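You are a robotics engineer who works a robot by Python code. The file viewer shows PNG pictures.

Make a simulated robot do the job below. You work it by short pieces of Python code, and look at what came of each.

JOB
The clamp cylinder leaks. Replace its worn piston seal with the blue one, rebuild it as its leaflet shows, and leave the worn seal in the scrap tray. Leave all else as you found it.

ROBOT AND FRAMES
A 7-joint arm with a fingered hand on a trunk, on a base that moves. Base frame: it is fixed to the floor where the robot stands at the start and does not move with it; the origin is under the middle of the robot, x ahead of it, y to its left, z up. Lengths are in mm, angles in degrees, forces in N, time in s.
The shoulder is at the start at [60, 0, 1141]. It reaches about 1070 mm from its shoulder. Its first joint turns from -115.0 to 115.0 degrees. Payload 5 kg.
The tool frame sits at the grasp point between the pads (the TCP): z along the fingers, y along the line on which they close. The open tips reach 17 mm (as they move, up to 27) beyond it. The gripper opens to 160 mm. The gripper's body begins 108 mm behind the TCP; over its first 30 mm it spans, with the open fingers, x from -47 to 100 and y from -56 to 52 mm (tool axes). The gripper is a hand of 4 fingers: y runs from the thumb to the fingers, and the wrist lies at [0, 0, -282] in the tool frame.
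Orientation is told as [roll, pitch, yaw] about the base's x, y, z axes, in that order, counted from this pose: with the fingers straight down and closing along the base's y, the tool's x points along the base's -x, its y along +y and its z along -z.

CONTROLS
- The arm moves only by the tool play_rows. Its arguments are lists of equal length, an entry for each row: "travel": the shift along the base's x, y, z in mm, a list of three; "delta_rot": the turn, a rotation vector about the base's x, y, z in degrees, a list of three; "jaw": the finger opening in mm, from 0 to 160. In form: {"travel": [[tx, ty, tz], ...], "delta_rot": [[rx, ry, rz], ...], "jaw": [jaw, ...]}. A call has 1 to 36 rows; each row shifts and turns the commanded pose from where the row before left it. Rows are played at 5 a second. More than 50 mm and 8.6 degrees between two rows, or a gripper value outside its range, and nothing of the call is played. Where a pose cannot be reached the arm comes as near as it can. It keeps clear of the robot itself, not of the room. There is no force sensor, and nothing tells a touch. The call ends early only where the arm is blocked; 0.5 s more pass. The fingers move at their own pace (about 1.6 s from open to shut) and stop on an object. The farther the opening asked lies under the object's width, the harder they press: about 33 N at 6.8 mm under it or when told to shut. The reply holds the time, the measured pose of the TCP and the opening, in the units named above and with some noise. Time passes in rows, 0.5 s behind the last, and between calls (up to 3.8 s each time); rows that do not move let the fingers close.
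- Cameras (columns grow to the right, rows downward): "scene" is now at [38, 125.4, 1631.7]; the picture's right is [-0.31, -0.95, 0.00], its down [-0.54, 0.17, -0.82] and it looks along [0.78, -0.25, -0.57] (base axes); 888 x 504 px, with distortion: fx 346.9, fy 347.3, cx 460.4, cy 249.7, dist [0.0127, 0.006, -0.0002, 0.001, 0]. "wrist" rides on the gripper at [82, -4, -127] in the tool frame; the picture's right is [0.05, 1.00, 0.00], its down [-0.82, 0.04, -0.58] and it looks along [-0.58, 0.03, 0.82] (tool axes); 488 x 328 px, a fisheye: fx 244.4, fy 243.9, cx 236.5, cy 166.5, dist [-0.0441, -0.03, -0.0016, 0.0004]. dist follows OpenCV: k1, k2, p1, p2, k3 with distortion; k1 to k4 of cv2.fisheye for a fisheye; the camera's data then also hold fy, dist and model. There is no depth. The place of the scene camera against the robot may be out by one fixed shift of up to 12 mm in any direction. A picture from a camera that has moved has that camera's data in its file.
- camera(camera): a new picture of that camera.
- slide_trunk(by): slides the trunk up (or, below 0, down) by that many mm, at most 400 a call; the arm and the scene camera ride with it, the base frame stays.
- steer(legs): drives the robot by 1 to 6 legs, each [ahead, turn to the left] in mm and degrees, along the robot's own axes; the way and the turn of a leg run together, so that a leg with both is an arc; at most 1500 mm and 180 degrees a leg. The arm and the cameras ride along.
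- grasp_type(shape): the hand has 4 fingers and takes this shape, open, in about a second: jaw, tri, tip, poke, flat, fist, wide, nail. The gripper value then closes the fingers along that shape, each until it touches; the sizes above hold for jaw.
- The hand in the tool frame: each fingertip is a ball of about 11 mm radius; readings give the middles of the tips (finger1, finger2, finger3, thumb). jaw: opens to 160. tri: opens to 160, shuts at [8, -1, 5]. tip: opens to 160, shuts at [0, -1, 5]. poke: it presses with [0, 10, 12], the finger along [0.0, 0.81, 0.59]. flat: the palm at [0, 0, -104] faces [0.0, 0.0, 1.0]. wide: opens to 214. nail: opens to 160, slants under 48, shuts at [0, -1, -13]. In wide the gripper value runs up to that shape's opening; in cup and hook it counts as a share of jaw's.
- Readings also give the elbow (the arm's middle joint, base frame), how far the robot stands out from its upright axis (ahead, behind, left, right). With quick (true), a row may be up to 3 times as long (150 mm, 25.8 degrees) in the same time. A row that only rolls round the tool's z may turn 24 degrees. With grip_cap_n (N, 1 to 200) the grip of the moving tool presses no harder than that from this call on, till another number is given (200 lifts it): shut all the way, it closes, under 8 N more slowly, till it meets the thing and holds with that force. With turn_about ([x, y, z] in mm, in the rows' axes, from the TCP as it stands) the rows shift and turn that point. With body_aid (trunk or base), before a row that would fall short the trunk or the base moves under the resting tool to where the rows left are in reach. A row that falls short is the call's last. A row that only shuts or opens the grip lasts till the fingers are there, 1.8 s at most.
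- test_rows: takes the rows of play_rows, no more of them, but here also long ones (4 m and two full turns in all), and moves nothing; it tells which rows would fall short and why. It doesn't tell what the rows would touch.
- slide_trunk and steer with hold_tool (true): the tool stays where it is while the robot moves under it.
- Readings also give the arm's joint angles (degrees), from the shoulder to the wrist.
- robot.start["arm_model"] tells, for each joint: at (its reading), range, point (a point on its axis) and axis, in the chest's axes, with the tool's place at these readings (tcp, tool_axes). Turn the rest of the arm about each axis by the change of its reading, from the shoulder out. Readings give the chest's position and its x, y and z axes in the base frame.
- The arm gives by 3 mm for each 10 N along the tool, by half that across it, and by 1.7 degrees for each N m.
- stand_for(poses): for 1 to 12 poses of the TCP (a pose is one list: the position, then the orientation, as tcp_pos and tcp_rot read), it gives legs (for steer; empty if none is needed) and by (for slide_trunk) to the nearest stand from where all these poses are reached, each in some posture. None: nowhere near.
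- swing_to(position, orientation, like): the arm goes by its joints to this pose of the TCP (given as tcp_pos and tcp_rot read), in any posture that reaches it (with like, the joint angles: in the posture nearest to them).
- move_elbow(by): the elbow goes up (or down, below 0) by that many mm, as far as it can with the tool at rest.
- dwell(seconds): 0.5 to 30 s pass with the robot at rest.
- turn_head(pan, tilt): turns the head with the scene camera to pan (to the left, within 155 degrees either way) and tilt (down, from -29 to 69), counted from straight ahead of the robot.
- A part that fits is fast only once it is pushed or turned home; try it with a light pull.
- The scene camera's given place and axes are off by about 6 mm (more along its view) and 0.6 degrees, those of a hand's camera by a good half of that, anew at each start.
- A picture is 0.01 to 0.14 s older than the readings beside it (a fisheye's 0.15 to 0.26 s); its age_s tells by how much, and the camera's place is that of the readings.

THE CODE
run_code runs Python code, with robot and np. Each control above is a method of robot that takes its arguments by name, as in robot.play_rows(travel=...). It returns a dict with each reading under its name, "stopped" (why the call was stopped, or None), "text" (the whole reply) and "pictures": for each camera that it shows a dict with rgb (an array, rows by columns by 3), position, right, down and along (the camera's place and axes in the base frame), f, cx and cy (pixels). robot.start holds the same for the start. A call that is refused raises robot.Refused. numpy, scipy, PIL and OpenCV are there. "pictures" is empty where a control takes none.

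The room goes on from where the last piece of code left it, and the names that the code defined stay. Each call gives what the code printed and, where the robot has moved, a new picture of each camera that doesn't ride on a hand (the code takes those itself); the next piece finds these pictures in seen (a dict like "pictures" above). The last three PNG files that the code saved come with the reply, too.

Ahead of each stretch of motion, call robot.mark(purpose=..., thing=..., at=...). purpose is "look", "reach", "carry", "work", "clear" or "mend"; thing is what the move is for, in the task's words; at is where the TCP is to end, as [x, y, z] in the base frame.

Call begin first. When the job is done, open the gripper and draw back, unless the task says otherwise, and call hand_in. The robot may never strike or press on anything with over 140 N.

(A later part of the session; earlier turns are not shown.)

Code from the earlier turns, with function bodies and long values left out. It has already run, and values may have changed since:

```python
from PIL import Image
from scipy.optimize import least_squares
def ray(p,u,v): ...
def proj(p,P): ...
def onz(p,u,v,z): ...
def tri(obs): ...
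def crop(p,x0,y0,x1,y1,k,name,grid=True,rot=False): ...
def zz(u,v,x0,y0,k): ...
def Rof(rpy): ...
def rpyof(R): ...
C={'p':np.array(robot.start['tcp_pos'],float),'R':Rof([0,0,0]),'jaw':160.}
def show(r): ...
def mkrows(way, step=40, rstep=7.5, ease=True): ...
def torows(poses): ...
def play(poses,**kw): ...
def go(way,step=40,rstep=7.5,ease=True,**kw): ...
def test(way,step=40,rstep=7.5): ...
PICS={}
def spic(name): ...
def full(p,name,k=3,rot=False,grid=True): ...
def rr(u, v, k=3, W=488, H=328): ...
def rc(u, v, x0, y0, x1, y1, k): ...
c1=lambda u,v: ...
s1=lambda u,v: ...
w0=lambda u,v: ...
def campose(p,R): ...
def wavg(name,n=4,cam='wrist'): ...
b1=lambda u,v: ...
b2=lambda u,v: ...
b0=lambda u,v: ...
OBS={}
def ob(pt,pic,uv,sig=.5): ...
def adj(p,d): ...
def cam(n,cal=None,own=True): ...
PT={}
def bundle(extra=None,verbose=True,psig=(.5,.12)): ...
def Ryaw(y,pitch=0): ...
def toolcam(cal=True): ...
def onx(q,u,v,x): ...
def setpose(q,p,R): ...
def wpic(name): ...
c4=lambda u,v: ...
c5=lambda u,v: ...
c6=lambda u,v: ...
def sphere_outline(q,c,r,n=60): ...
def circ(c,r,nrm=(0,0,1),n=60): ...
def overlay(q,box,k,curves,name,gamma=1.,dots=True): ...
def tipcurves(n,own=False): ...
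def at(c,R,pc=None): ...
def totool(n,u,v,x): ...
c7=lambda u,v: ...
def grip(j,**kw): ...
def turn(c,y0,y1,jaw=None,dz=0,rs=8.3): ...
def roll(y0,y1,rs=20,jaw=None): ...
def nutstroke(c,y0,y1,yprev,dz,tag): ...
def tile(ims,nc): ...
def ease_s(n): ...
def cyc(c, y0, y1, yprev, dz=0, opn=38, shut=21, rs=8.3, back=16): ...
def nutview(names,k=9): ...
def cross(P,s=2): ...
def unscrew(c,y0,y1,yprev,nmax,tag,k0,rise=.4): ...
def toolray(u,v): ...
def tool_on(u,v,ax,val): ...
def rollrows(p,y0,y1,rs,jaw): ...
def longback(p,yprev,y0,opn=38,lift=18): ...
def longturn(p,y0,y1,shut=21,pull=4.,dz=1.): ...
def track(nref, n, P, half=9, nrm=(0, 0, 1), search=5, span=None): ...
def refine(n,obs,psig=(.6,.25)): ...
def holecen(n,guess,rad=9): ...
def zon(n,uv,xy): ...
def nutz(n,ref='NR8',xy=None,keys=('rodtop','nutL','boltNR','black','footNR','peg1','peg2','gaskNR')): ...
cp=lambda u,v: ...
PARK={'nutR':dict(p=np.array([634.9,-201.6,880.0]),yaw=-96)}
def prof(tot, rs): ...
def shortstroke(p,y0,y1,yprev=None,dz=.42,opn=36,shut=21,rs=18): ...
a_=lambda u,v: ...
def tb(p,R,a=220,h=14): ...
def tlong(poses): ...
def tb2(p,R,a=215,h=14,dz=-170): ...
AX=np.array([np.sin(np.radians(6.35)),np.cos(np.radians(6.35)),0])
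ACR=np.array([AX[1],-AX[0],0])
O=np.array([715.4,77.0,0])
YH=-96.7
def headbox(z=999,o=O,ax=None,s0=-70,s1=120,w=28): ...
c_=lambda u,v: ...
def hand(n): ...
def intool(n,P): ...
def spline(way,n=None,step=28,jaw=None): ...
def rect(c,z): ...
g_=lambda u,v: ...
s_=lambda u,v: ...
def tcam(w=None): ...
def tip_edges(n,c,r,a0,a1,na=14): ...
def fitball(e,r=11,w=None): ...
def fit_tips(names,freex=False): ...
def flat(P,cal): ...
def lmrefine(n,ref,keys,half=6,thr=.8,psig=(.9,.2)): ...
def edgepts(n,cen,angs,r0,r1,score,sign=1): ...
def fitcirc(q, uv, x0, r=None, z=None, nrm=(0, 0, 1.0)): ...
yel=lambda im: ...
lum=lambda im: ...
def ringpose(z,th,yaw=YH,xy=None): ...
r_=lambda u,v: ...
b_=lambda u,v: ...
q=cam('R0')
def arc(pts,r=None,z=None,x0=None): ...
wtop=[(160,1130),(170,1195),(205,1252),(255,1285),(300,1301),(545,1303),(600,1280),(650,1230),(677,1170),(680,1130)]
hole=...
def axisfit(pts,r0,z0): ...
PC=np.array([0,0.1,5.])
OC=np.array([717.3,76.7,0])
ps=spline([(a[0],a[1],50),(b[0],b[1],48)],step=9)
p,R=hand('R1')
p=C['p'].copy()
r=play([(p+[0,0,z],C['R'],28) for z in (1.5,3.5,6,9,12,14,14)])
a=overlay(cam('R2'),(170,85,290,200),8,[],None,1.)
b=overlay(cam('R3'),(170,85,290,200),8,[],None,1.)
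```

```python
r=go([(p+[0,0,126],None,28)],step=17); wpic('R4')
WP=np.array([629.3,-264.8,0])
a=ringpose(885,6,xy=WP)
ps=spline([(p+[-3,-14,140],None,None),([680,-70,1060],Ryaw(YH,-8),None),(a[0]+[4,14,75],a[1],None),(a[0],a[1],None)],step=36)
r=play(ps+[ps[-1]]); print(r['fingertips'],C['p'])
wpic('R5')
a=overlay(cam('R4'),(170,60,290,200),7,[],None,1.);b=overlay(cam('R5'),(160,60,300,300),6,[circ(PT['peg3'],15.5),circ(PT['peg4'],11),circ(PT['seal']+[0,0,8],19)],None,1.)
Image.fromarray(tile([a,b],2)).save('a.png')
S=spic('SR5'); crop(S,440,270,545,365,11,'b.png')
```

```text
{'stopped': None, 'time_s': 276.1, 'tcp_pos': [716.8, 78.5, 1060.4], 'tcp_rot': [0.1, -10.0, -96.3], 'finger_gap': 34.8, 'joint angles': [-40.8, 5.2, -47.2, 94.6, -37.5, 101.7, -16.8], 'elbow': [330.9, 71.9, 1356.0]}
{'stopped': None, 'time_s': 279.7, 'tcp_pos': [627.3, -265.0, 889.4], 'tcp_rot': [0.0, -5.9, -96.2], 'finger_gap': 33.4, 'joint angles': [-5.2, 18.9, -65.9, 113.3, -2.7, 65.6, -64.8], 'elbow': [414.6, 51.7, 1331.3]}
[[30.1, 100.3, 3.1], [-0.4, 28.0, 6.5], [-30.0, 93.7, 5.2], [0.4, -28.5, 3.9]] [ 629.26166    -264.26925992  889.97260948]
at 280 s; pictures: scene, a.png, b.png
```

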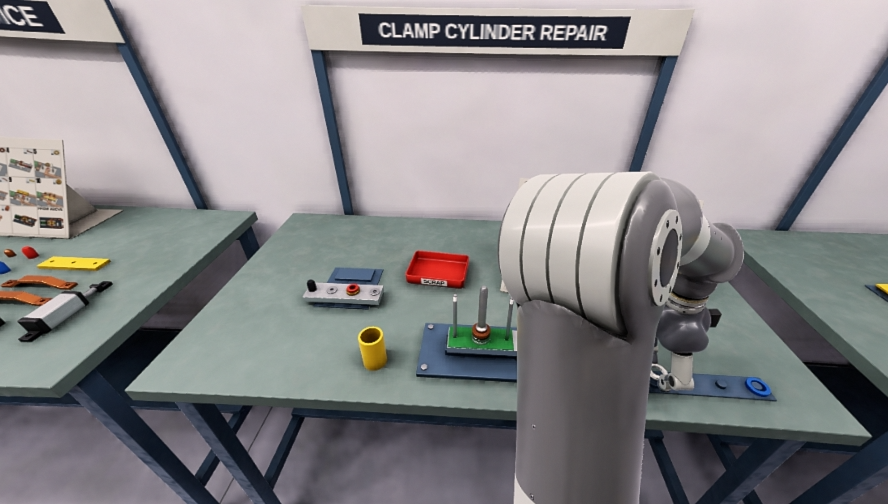

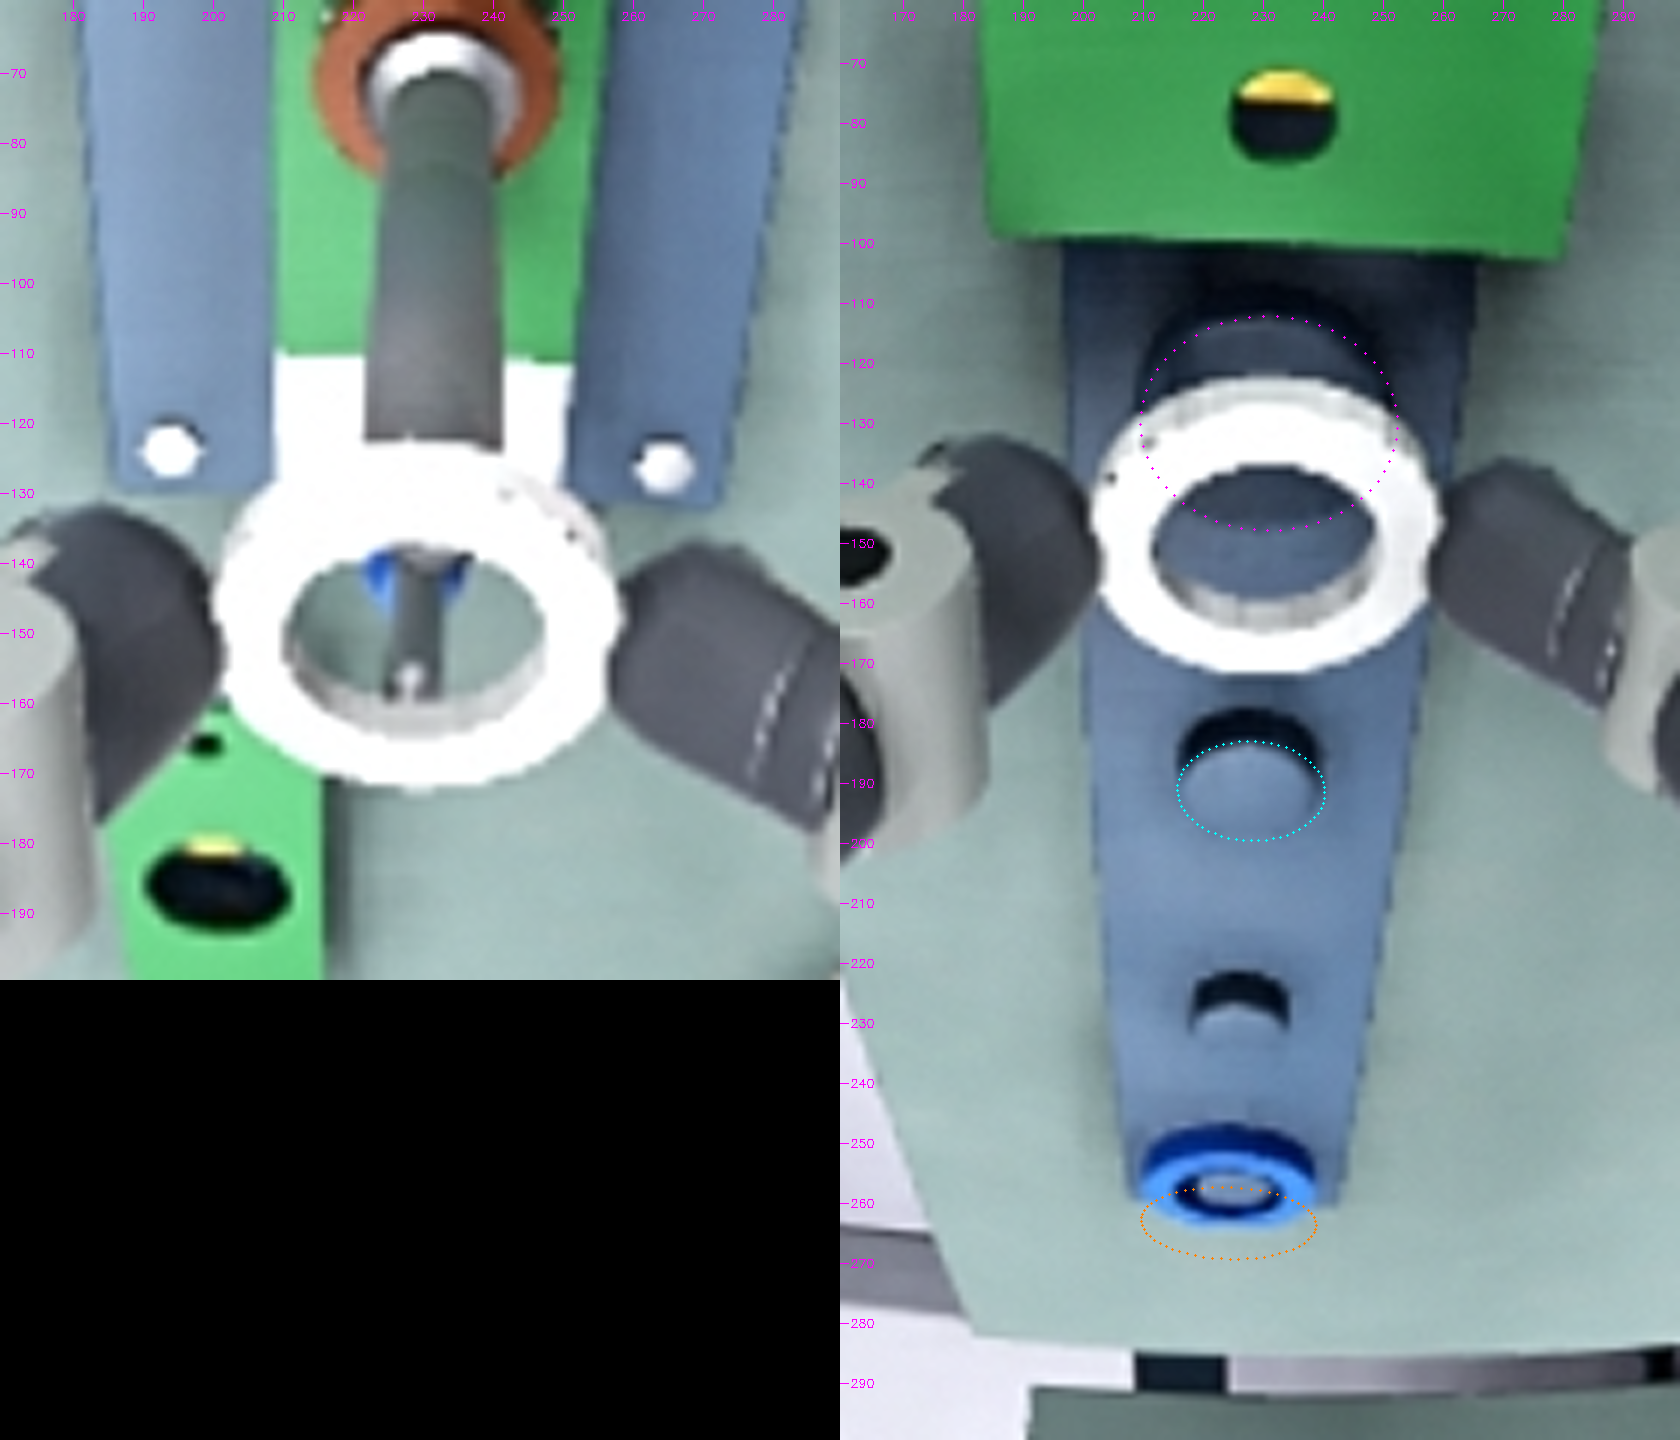

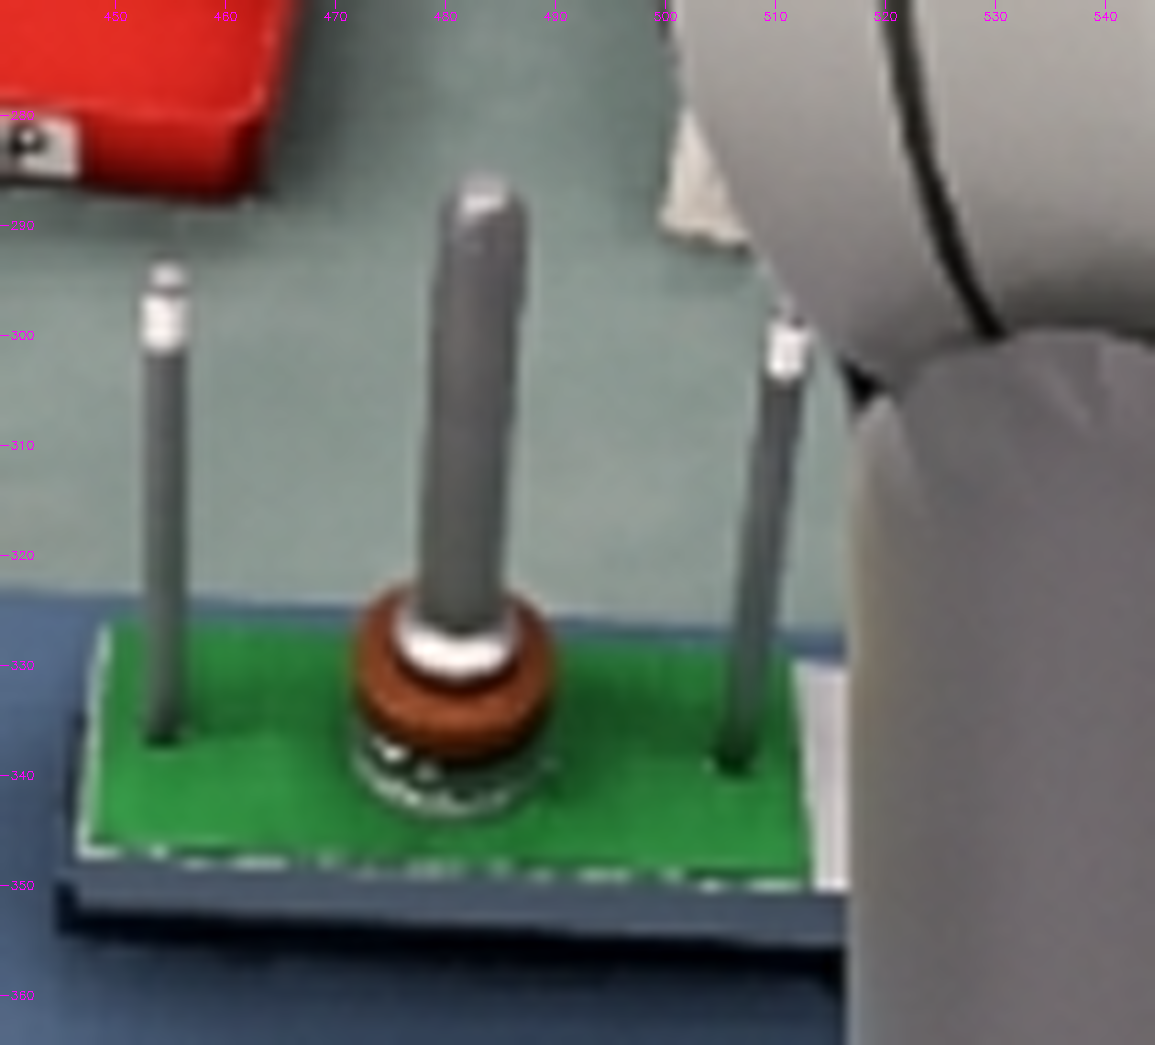

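```python
q=wpic('R6'); s=spic('SR6')
full(q,'a.png',3); full(s,'b.png',2)
print(list(PICS.keys()))
```

```text
['W1', 'W2', 'S1', 'W0', 'S0', 'W3', 'S2', 'W4', 'S3', 'W5', 'W6', 'S4', 'tmp', 'W7', 'W8', 'W9', 'N2a', 'N2b', 'N3b', 'N3c', 'NR4', 'NR5', 'NR6', 'NR7', 'NR8', 'NR9', 'NR10', 'NR11a', 'NR11', 'NR12a', 'NR12', 'NR13', 'NRl', 'NRp', 'NRd0', 'NRd', 'NL0', 'NL1', 'NL2', 'NL3', 'NL4', 'NL5', 'NL6', 'NL7', 'NL8', 'NL9', 'NL10', 'NL11', 'NL12', 'NLl', 'NLd0', 'NLd', 'H0', 'H1', 'SH1', 'H2', 'H3', 'SH3', 'H4', 'SH4', 'H5', 'SH5', 'H6', 'H7', 'H8', 'H9', 'G0', 'G1', 'SG1', 'G2', 'G3', 'SG3', 'G4', 'G5', 'SG5', 'G6', 'G7', 'B0', 'B1', 'B2', 'B3', 'SB3', 'B4', 'SB4', 'B5', 'B6', 'B7', 'SB7', 'B8', 'B9', 'R0', 'SR0', 'R1', 'R2', 'R3', 'R4', 'R5', 'SR5', 'R6', 'SR6']
at 280 s; pictures: a.png, b.png
```

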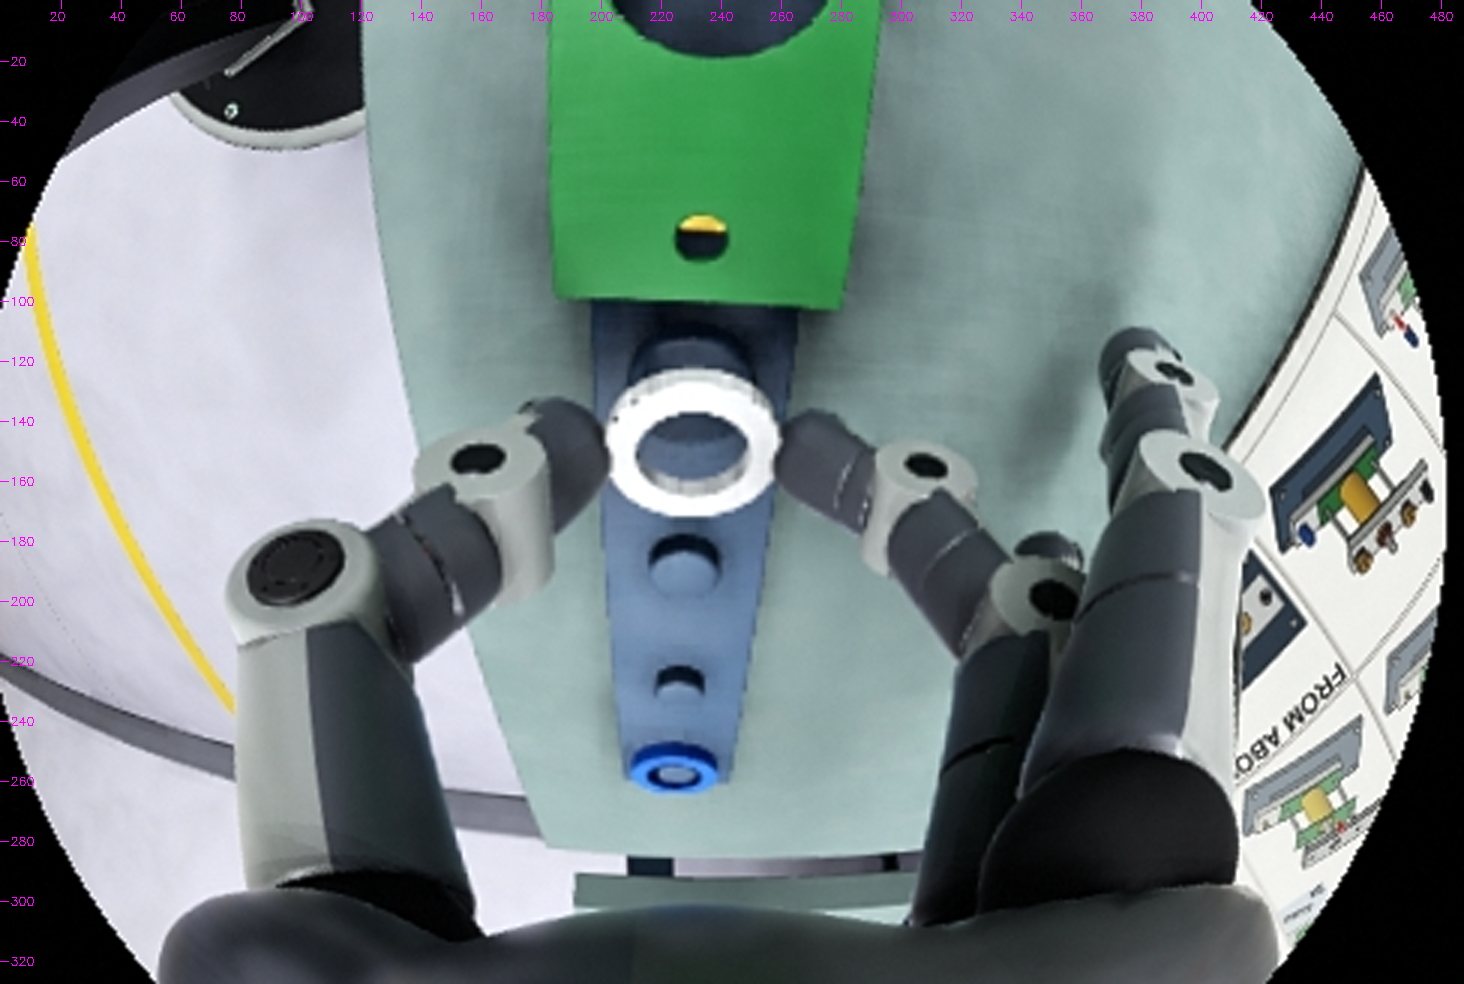

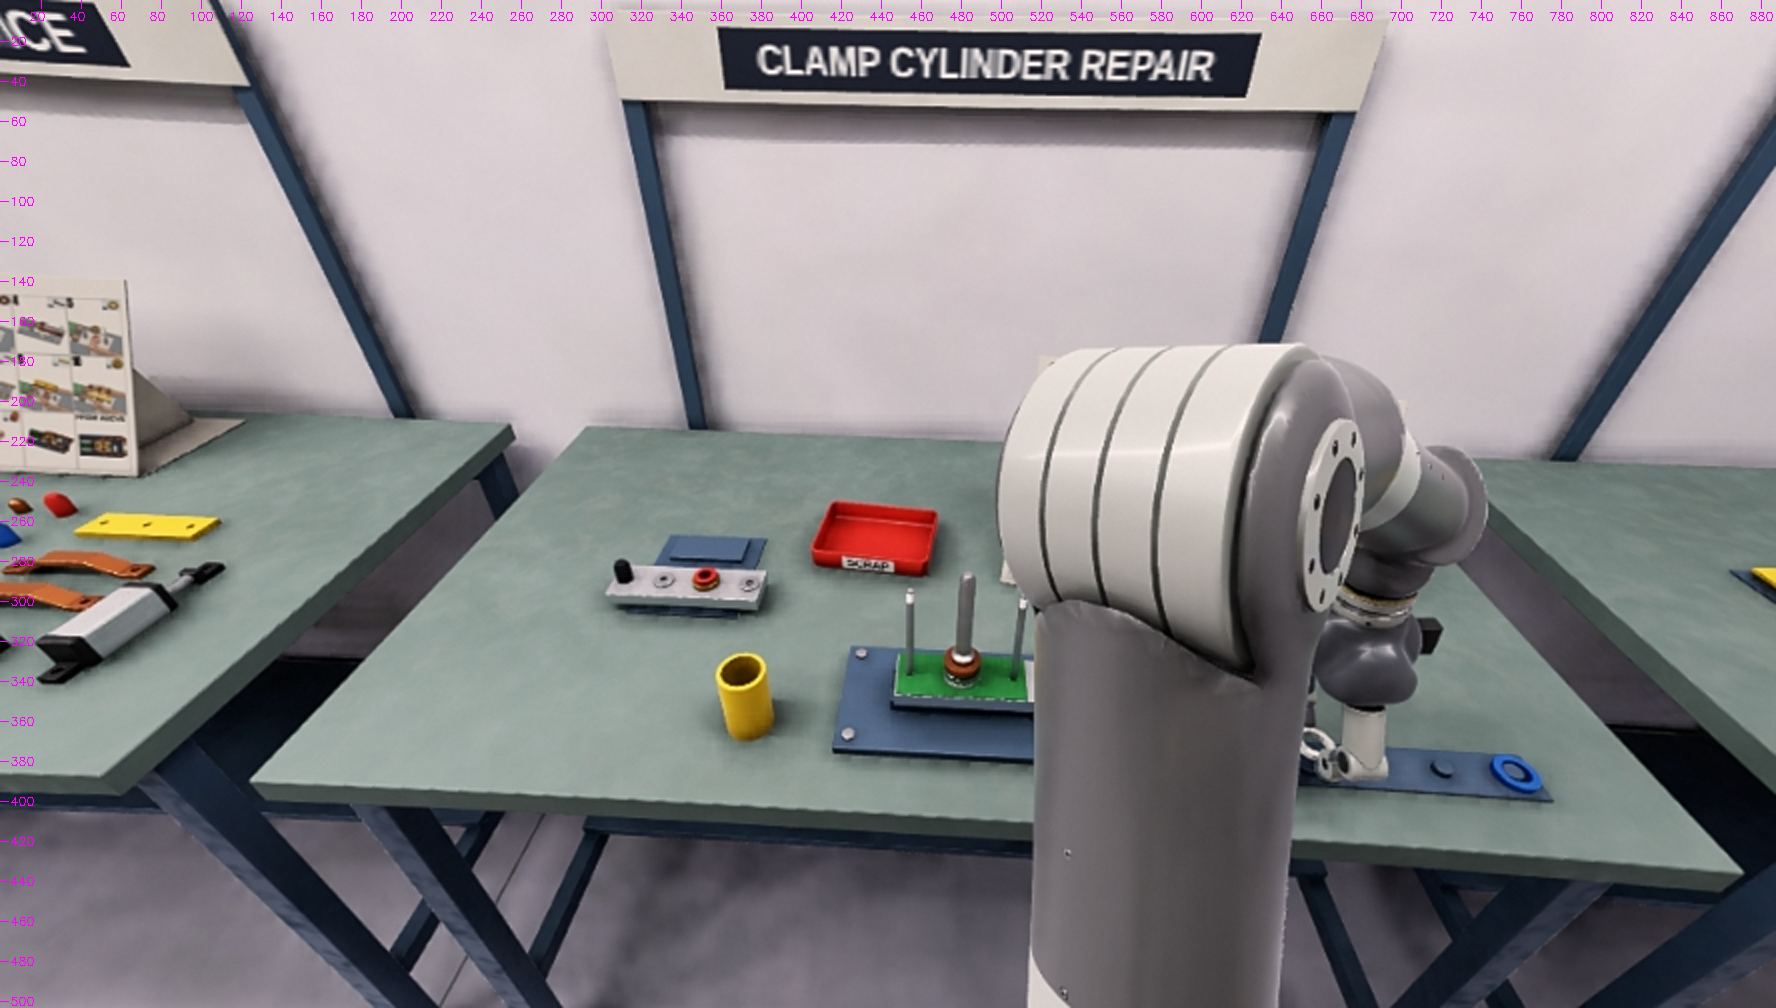

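```python
q=cam('R6'); p,R=hand('R6'); print(p,rpyof(R), PICS['R6']['tips'])
crop(q,190,100,275,185,14,'a.png')
# outer top edge on far side (lower in picture), inner top edge on near side (upper in picture)
lum=lambda im: im.mean(2)
cen=(230.5,149.5)
eo=edgepts('R6',cen,np.arange(205,340,10),17,33,lum,-1)
ei=edgepts('R6',cen,np.arange(10,175,10),8,22,lum,1)
print(eo.round(1),ei.round(1))
```

```text
[ 627.3 -265.   889.4] [  0.   -5.9 -96.2] [[30.1, 100.3, 3.1], [-0.4, 28.0, 6.5], [-30.0, 93.7, 5.2], [0.4, -28.5, 3.9]]
[[205.  161.4]
 [208.4 165. ]
 [212.3 167.7]
 [216.5 169.5]
 [220.6 170.8]
 [224.6 171.5]
 [228.6 171.6]
 [232.4 171.6]
 [236.4 171.5]
 [240.3 170.5]
 [244.3 169.2]
 [248.3 167.3]
 [252.  164.6]
 [255.6 161.2]] [[248.6 146.3]
 [247.2 143.4]
 [244.6 141.4]
 [242.2 139.7]
 [239.7 138.5]
 [237.1 138.1]
 [235.1 136.8]
 [232.7 136.8]
 [230.5 136.8]
 [228.3 136.8]
 [226.  137.1]
 [224.  138.3]
 [221.5 138.8]
 [218.9 139.8]
 [217.  141.7]
 [214.5 143.7]
 [212.6 146.3]]
at 280 s; pictures: a.png
```

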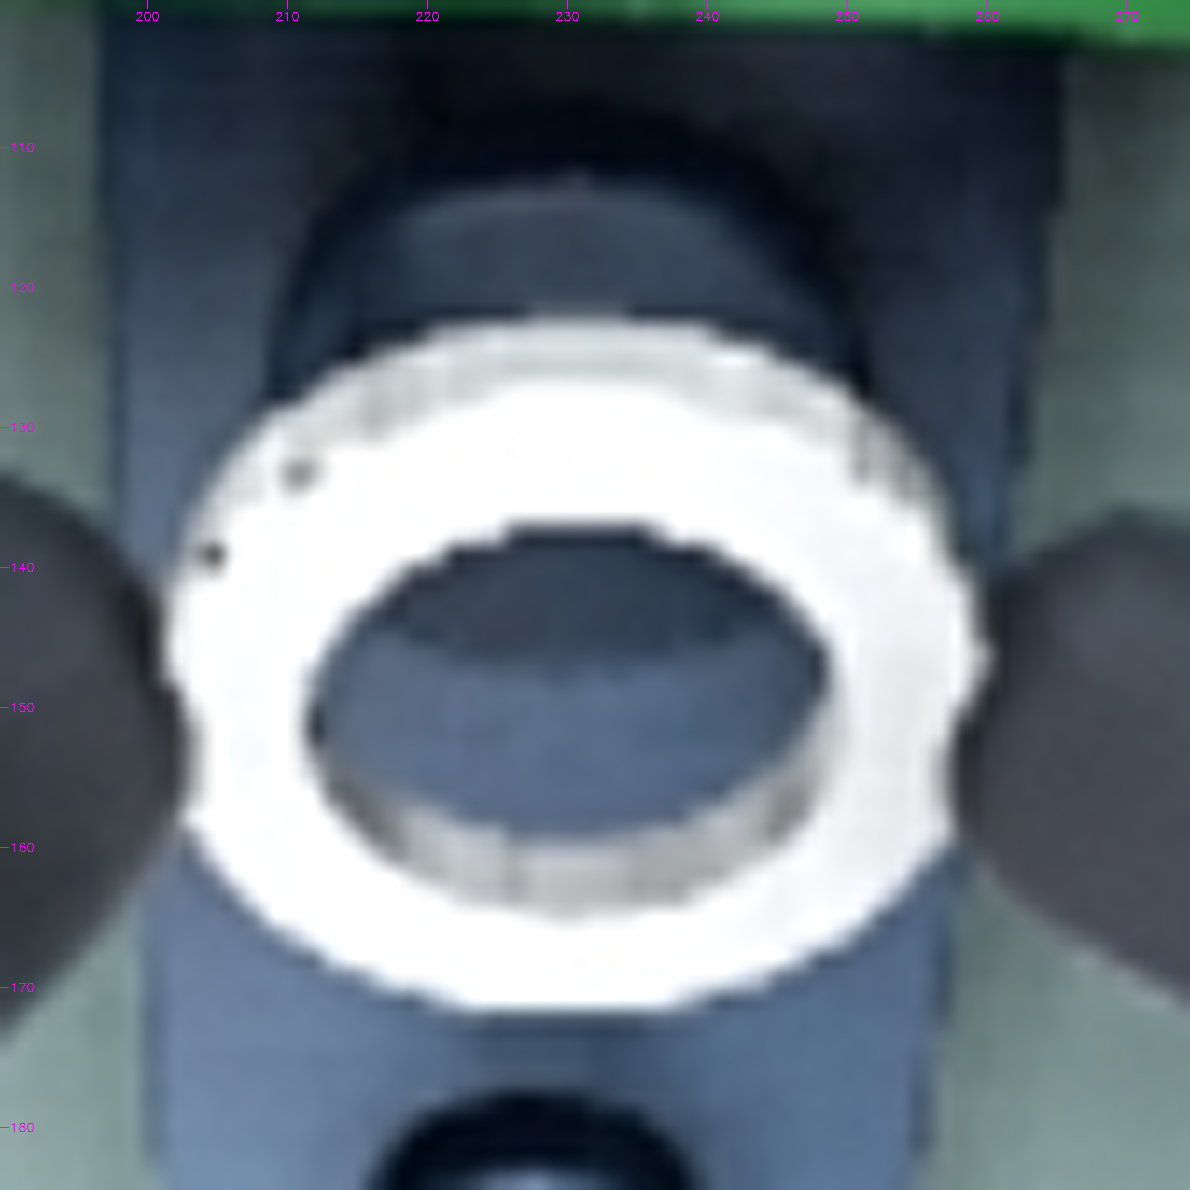

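```python
def fitring(n,sets,c0,free_r=(),n0=(0,0)):
    # sets: list of (uv, r, dz) circles about one axis; dz along the normal from the centre c
    q=cam(n); o=q['position']; Ds=[np.array([ray(q,*u)[1] for u in s[0]]) for s in sets]
    def un(v):
        nr=np.array([v[3],v[4],1.]); nr/=np.linalg.norm(nr); rs=[s[1] for s in sets]
        for i,k in enumerate(free_r): rs[k]=v[5+i]
        return v[:3],nr,rs
    def res(v):
        c,nr,rs=un(v); out=[]
        for D,s,r in zip(Ds,sets,rs):
            cc=c+nr*s[2]; P=o+D*(((cc-o)@nr)/(D@nr))[:,None]; out.append(np.linalg.norm(P-cc,axis=1)-r)
        return np.concatenate(out)
    s=least_squares(res,np.r_[c0,n0,[sets[k][1] for k in free_r]],loss='soft_l1',f_scale=.15)
    c,nr,rs=un(s.x); return c,nr,rs,np.std(s.fun)
inner=np.vstack([ei,[[230.3,164.7],[222,163.3],[238,163.3],[215.5,159],[245.5,158.5],[211.3,151],[249.3,149]]])
outer=np.vstack([eo[1:-1],[[230,126.6],[221,127.8],[239,127.5],[214,131.5],[247,131]]])
for ro in (18.5,19,19.5):
    c,nr,rs,e=fitring('R6',[(outer,ro,0),(inner,12.3,0)],[628,-265,886],free_r=(1,))
    print(c.round(2),np.degrees(nr[:2]).round(1),np.round(rs,2),round(e,2),intool('R6',c).round(2))
```

```text
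[ 628.8  -260.51  890.77] [ 1.7 -4.5] [18.5  11.52] 0.19 [ 4.46  1.   -1.84]
[ 628.57 -263.    887.57] [ 1.7 -4.5] [19.   11.84] 0.19 [2.31 1.05 1.6 ]
[ 628.35 -265.48  884.37] [ 1.7 -4.5] [19.5  12.15] 0.2 [0.16 1.09 5.04]
at 280 s; pictures: none, as the robot has not moved
```

```python
WP=(630.0,-264.8)
p,R=ringpose(866.6,6,xy=WP)
robot.mark(purpose='carry',thing='white ring',at=p.round(1).tolist())
p1,_=ringpose(876,6,xy=WP); p2,_=ringpose(869.5,6,xy=WP)
play([(p1,R,28),(p2,R,28),(p,R,28),(p,R,28)])
q=wpic('R7'); print(q['tips'])
robot.mark(purpose='clear',thing='white ring',at=p.round(1).tolist())
grip(50)
q=wpic('R8'); print(q['tips'])
PARK['white']={'p':p.copy(),'R':R.copy(),'xy':WP}
ims=[overlay(cam(n),(170,90,290,200),7,[],None) for n in ('R7','R8')]
Image.fromarray(tile(ims,2)).save('a.png')
```

```text
{'stopped': None, 'time_s': 280.9, 'tcp_pos': [626.2, -264.4, 870.8], 'tcp_rot': [0.1, -5.9, -96.2], 'finger_gap': 33.4, 'joint angles': [-3.7, 20.4, -64.3, 114.7, 0.0, 62.7, -65.0], 'elbow': [426.0, 53.3, 1330.7]}
[[30.1, 100.3, 3.1], [0.4, 27.0, 7.4], [-30.0, 93.7, 5.2], [0.4, -28.5, 3.9]]
{'stopped': None, 'time_s': 282.4, 'tcp_pos': [626.2, -264.6, 870.7], 'tcp_rot': [-0.1, -5.9, -96.1], 'finger_gap': 49.8, 'joint angles': [-3.6, 20.4, -64.3, 114.6, 0.0, 62.7, -65.1], 'elbow': [426.0, 53.3, 1330.7]}
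[[29.6, 123.9, -14.0], [-0.5, 34.8, 5.8], [-30.0, 124.6, -13.1], [-0.3, -37.1, 3.6]]
at 282 s; pictures: scene, a.png
```

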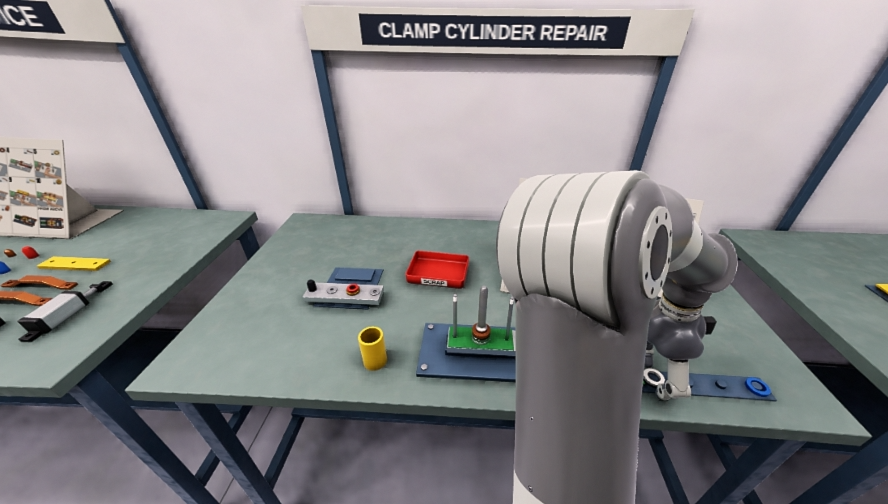

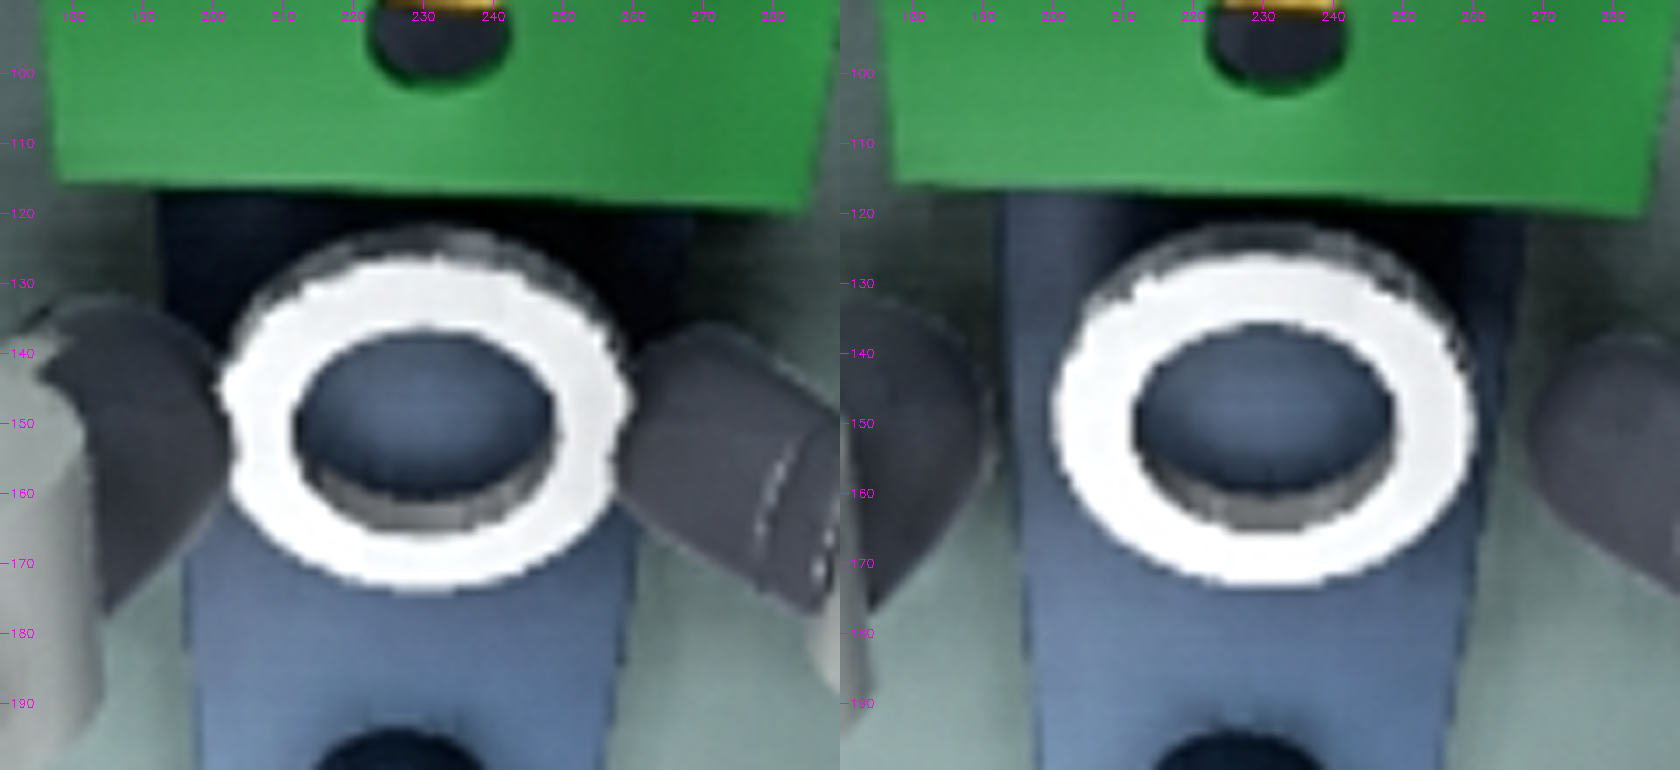

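```python
TH=22
p0=C['p'].copy(); R0=C['R'].copy()
pa,Ra=ringpose(905,6,xy=WP)
pb,Rb=ringpose(1020,12,xy=(668,-130))
pc,Rc=ringpose(1064,18,xy=(708,20))
pd,Rd=ringpose(1056,TH,xy=OC)
pe,Re=ringpose(1020,TH); pf,Rf=ringpose(950,TH)
rows=spline([(pa,Ra,50),(pb,Rb,50),(pc,Rc,50),(pd,Rd,50),(pe,Re,50),(pf,Rf,50)],step=30)
rows.append(rows[-1])
print(len(rows)); print(np.array([r[0] for r in rows]).round(0).tolist())
pg,Rg=ringpose(923,TH)
print(robot.test_rows(**torows(rows+[(pg,Rg,50)]))['text'])
```

```text
35
[[630.0, -264.0, 872.0], [630.0, -264.0, 872.0], [630.0, -264.0, 872.0], [630.0, -264.0, 873.0], [630.0, -264.0, 874.0], [630.0, -264.0, 876.0], [630.0, -264.0, 878.0], [630.0, -264.0, 881.0], [630.0, -264.0, 884.0], [630.0, -264.0, 887.0], [630.0, -264.0, 891.0], [630.0, -264.0, 895.0], [630.0, -264.0, 899.0], [630.0, -264.0, 904.0], [631.0, -264.0, 909.0], [632.0, -260.0, 918.0], [636.0, -245.0, 935.0], [643.0, -222.0, 957.0], [651.0, -194.0, 981.0], [659.0, -165.0, 1003.0], [666.0, -138.0, 1021.0], [673.0, -113.0, 1032.0], [681.0, -87.0, 1043.0], [689.0, -59.0, 1053.0], [696.0, -31.0, 1062.0], [703.0, -3.0, 1067.0], [709.0, 25.0, 1069.0], [715.0, 62.0, 1066.0], [718.0, 79.0, 1059.0], [718.0, 79.0, 1027.0], [718.0, 79.0, 998.0], [718.0, 79.0, 976.0], [718.0, 79.0, 961.0], [718.0, 79.0, 955.0], [718.0, 79.0, 955.0]]
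every row is in reach
fingertips at the last pose, as now bent (base frame): [[721.0, -36.0, 985.0], [709.0, 45.0, 935.0], [663.0, -21.0, 989.0], [725.0, 111.0, 910.0]]
at 282 s; pictures: scene
```

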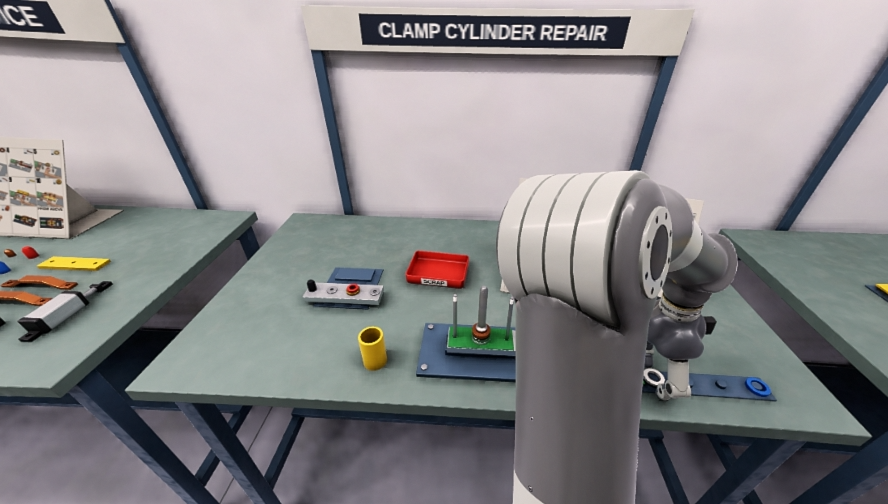

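```python
import types
used=set()
for k,f in list(globals().items()):
    if isinstance(f,types.FunctionType) and f.__globals__ is globals():
        def names(co):
            s=set(co.co_names)
            for c in co.co_consts:
                if isinstance(c,types.CodeType): s|=names(c)
            return s
        used|={n for n in names(f.__code__) if n in globals() and not isinstance(globals()[n],(types.FunctionType,types.ModuleType,type))}
print(sorted(used))
```

```text
['ACR', 'AX', 'C', 'CAL', 'CR', 'LAST', 'LASTP', 'MP', 'O', 'OBS', 'OC', 'PC', 'PICS', 'PT', 'R0', 'TC', 'TIPOBS', 'UVT', 'W2', 'W6', 'Y0', 'outer', 'q', 'robot', 'x']
at 282 s; pictures: none, as the robot has not moved
```

```python
R0=np.diag([-1.,1.,-1.])
print(rpyof(C['R']), np.abs(ringpose(866.6,6,xy=WP)[1]-C['R']).max())
pa,Ra=ringpose(905,6,xy=WP)
pb,Rb=ringpose(1020,12,xy=(668,-130))
pc,Rc=ringpose(1064,18,xy=(708,20))
pd,Rd=ringpose(1056,TH,xy=OC)
pe,Re=ringpose(1020,TH); pf,Rf=ringpose(950,TH)
rows=spline([(pa,Ra,50),(pb,Rb,50),(pc,Rc,50),(pd,Rd,50),(pe,Re,50),(pf,Rf,50)],step=30)
rows.append(rows[-1])
print(len(rows)); print(np.array([r[0] for r in rows]).round(0).tolist())
pg,Rg=ringpose(923,TH)
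print(robot.test_rows(**torows(rows+[(pg,Rg,50)]))['text'])
```

```text
[  0.   -6.  -96.7] 0.0
23
[[630.0, -264.0, 879.0], [630.0, -264.0, 896.0], [630.0, -264.0, 917.0], [633.0, -255.0, 939.0], [638.0, -236.0, 960.0], [645.0, -212.0, 980.0], [653.0, -185.0, 997.0], [660.0, -156.0, 1012.0], [668.0, -130.0, 1024.0], [675.0, -106.0, 1035.0], [682.0, -80.0, 1046.0], [690.0, -53.0, 1055.0], [697.0, -26.0, 1063.0], [704.0, 2.0, 1068.0], [710.0, 30.0, 1069.0], [715.0, 65.0, 1065.0], [717.0, 79.0, 1057.0], [717.0, 79.0, 1026.0], [717.0, 79.0, 997.0], [717.0, 79.0, 975.0], [717.0, 79.0, 961.0], [717.0, 79.0, 955.0], [717.0, 79.0, 955.0]]
every row is in reach
fingertips at the last pose, as now bent (base frame): [[843.0, 98.0, 930.0], [751.0, 73.0, 922.0], [837.0, 43.0, 952.0], [679.0, 81.0, 924.0]]
at 282 s; pictures: scene
```

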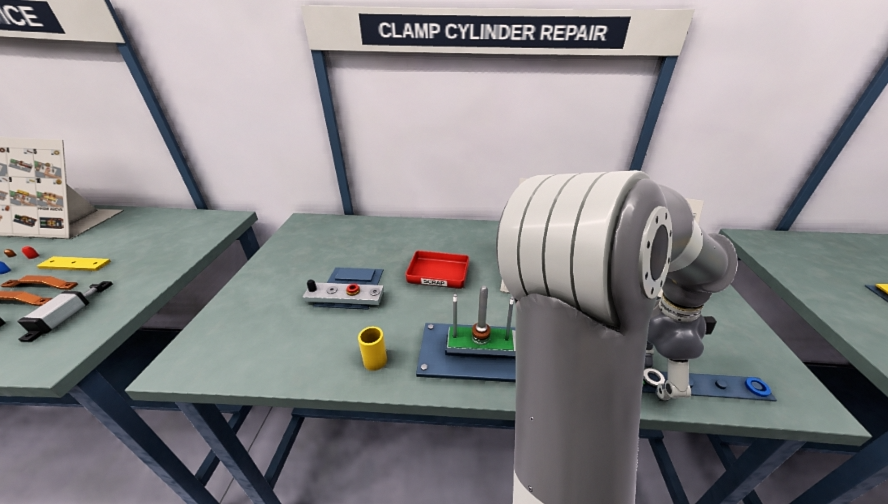

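```python
robot.mark(purpose='reach',thing='worn piston seal',at=pg.round(1).tolist())
play(rows)
q=wpic('K0'); s=spic('SK0')
full(q,'a.png',3); crop(s,410,200,570,380,8,'b.png')
p,R=lmrefine('K0','R1',['gaskNL','gaskFL','gaskNR','gaskFR','footNR','footFR','footNL','footFL'])
```

```text
{'stopped': None, 'time_s': 287.4, 'tcp_pos': [716.4, 79.3, 954.4], 'tcp_rot': [0.1, -21.8, -96.2], 'finger_gap': 49.7, 'joint angles': [-47.9, 14.6, -51.5, 105.2, -35.1, 86.0, -4.4], 'elbow': [353.0, 132.5, 1340.9]}
K0 ['gaskNL', 'gaskFL', 'gaskNR', 'gaskFR', 'footNR', 'footFR', 'footNL', 'footFL'] res [ 0.  -0.   0.1  0.4  0.3 -0.1  0.1 -0.4 -0.6  0.3  0.1  0.   0.  -0.3
 -0.2  0.1] hand [716.37  77.9  954.26] [  0.12 -21.9  -96.27] cmd [717.42  78.57 954.64]
at 287 s; pictures: scene, a.png, b.png
```

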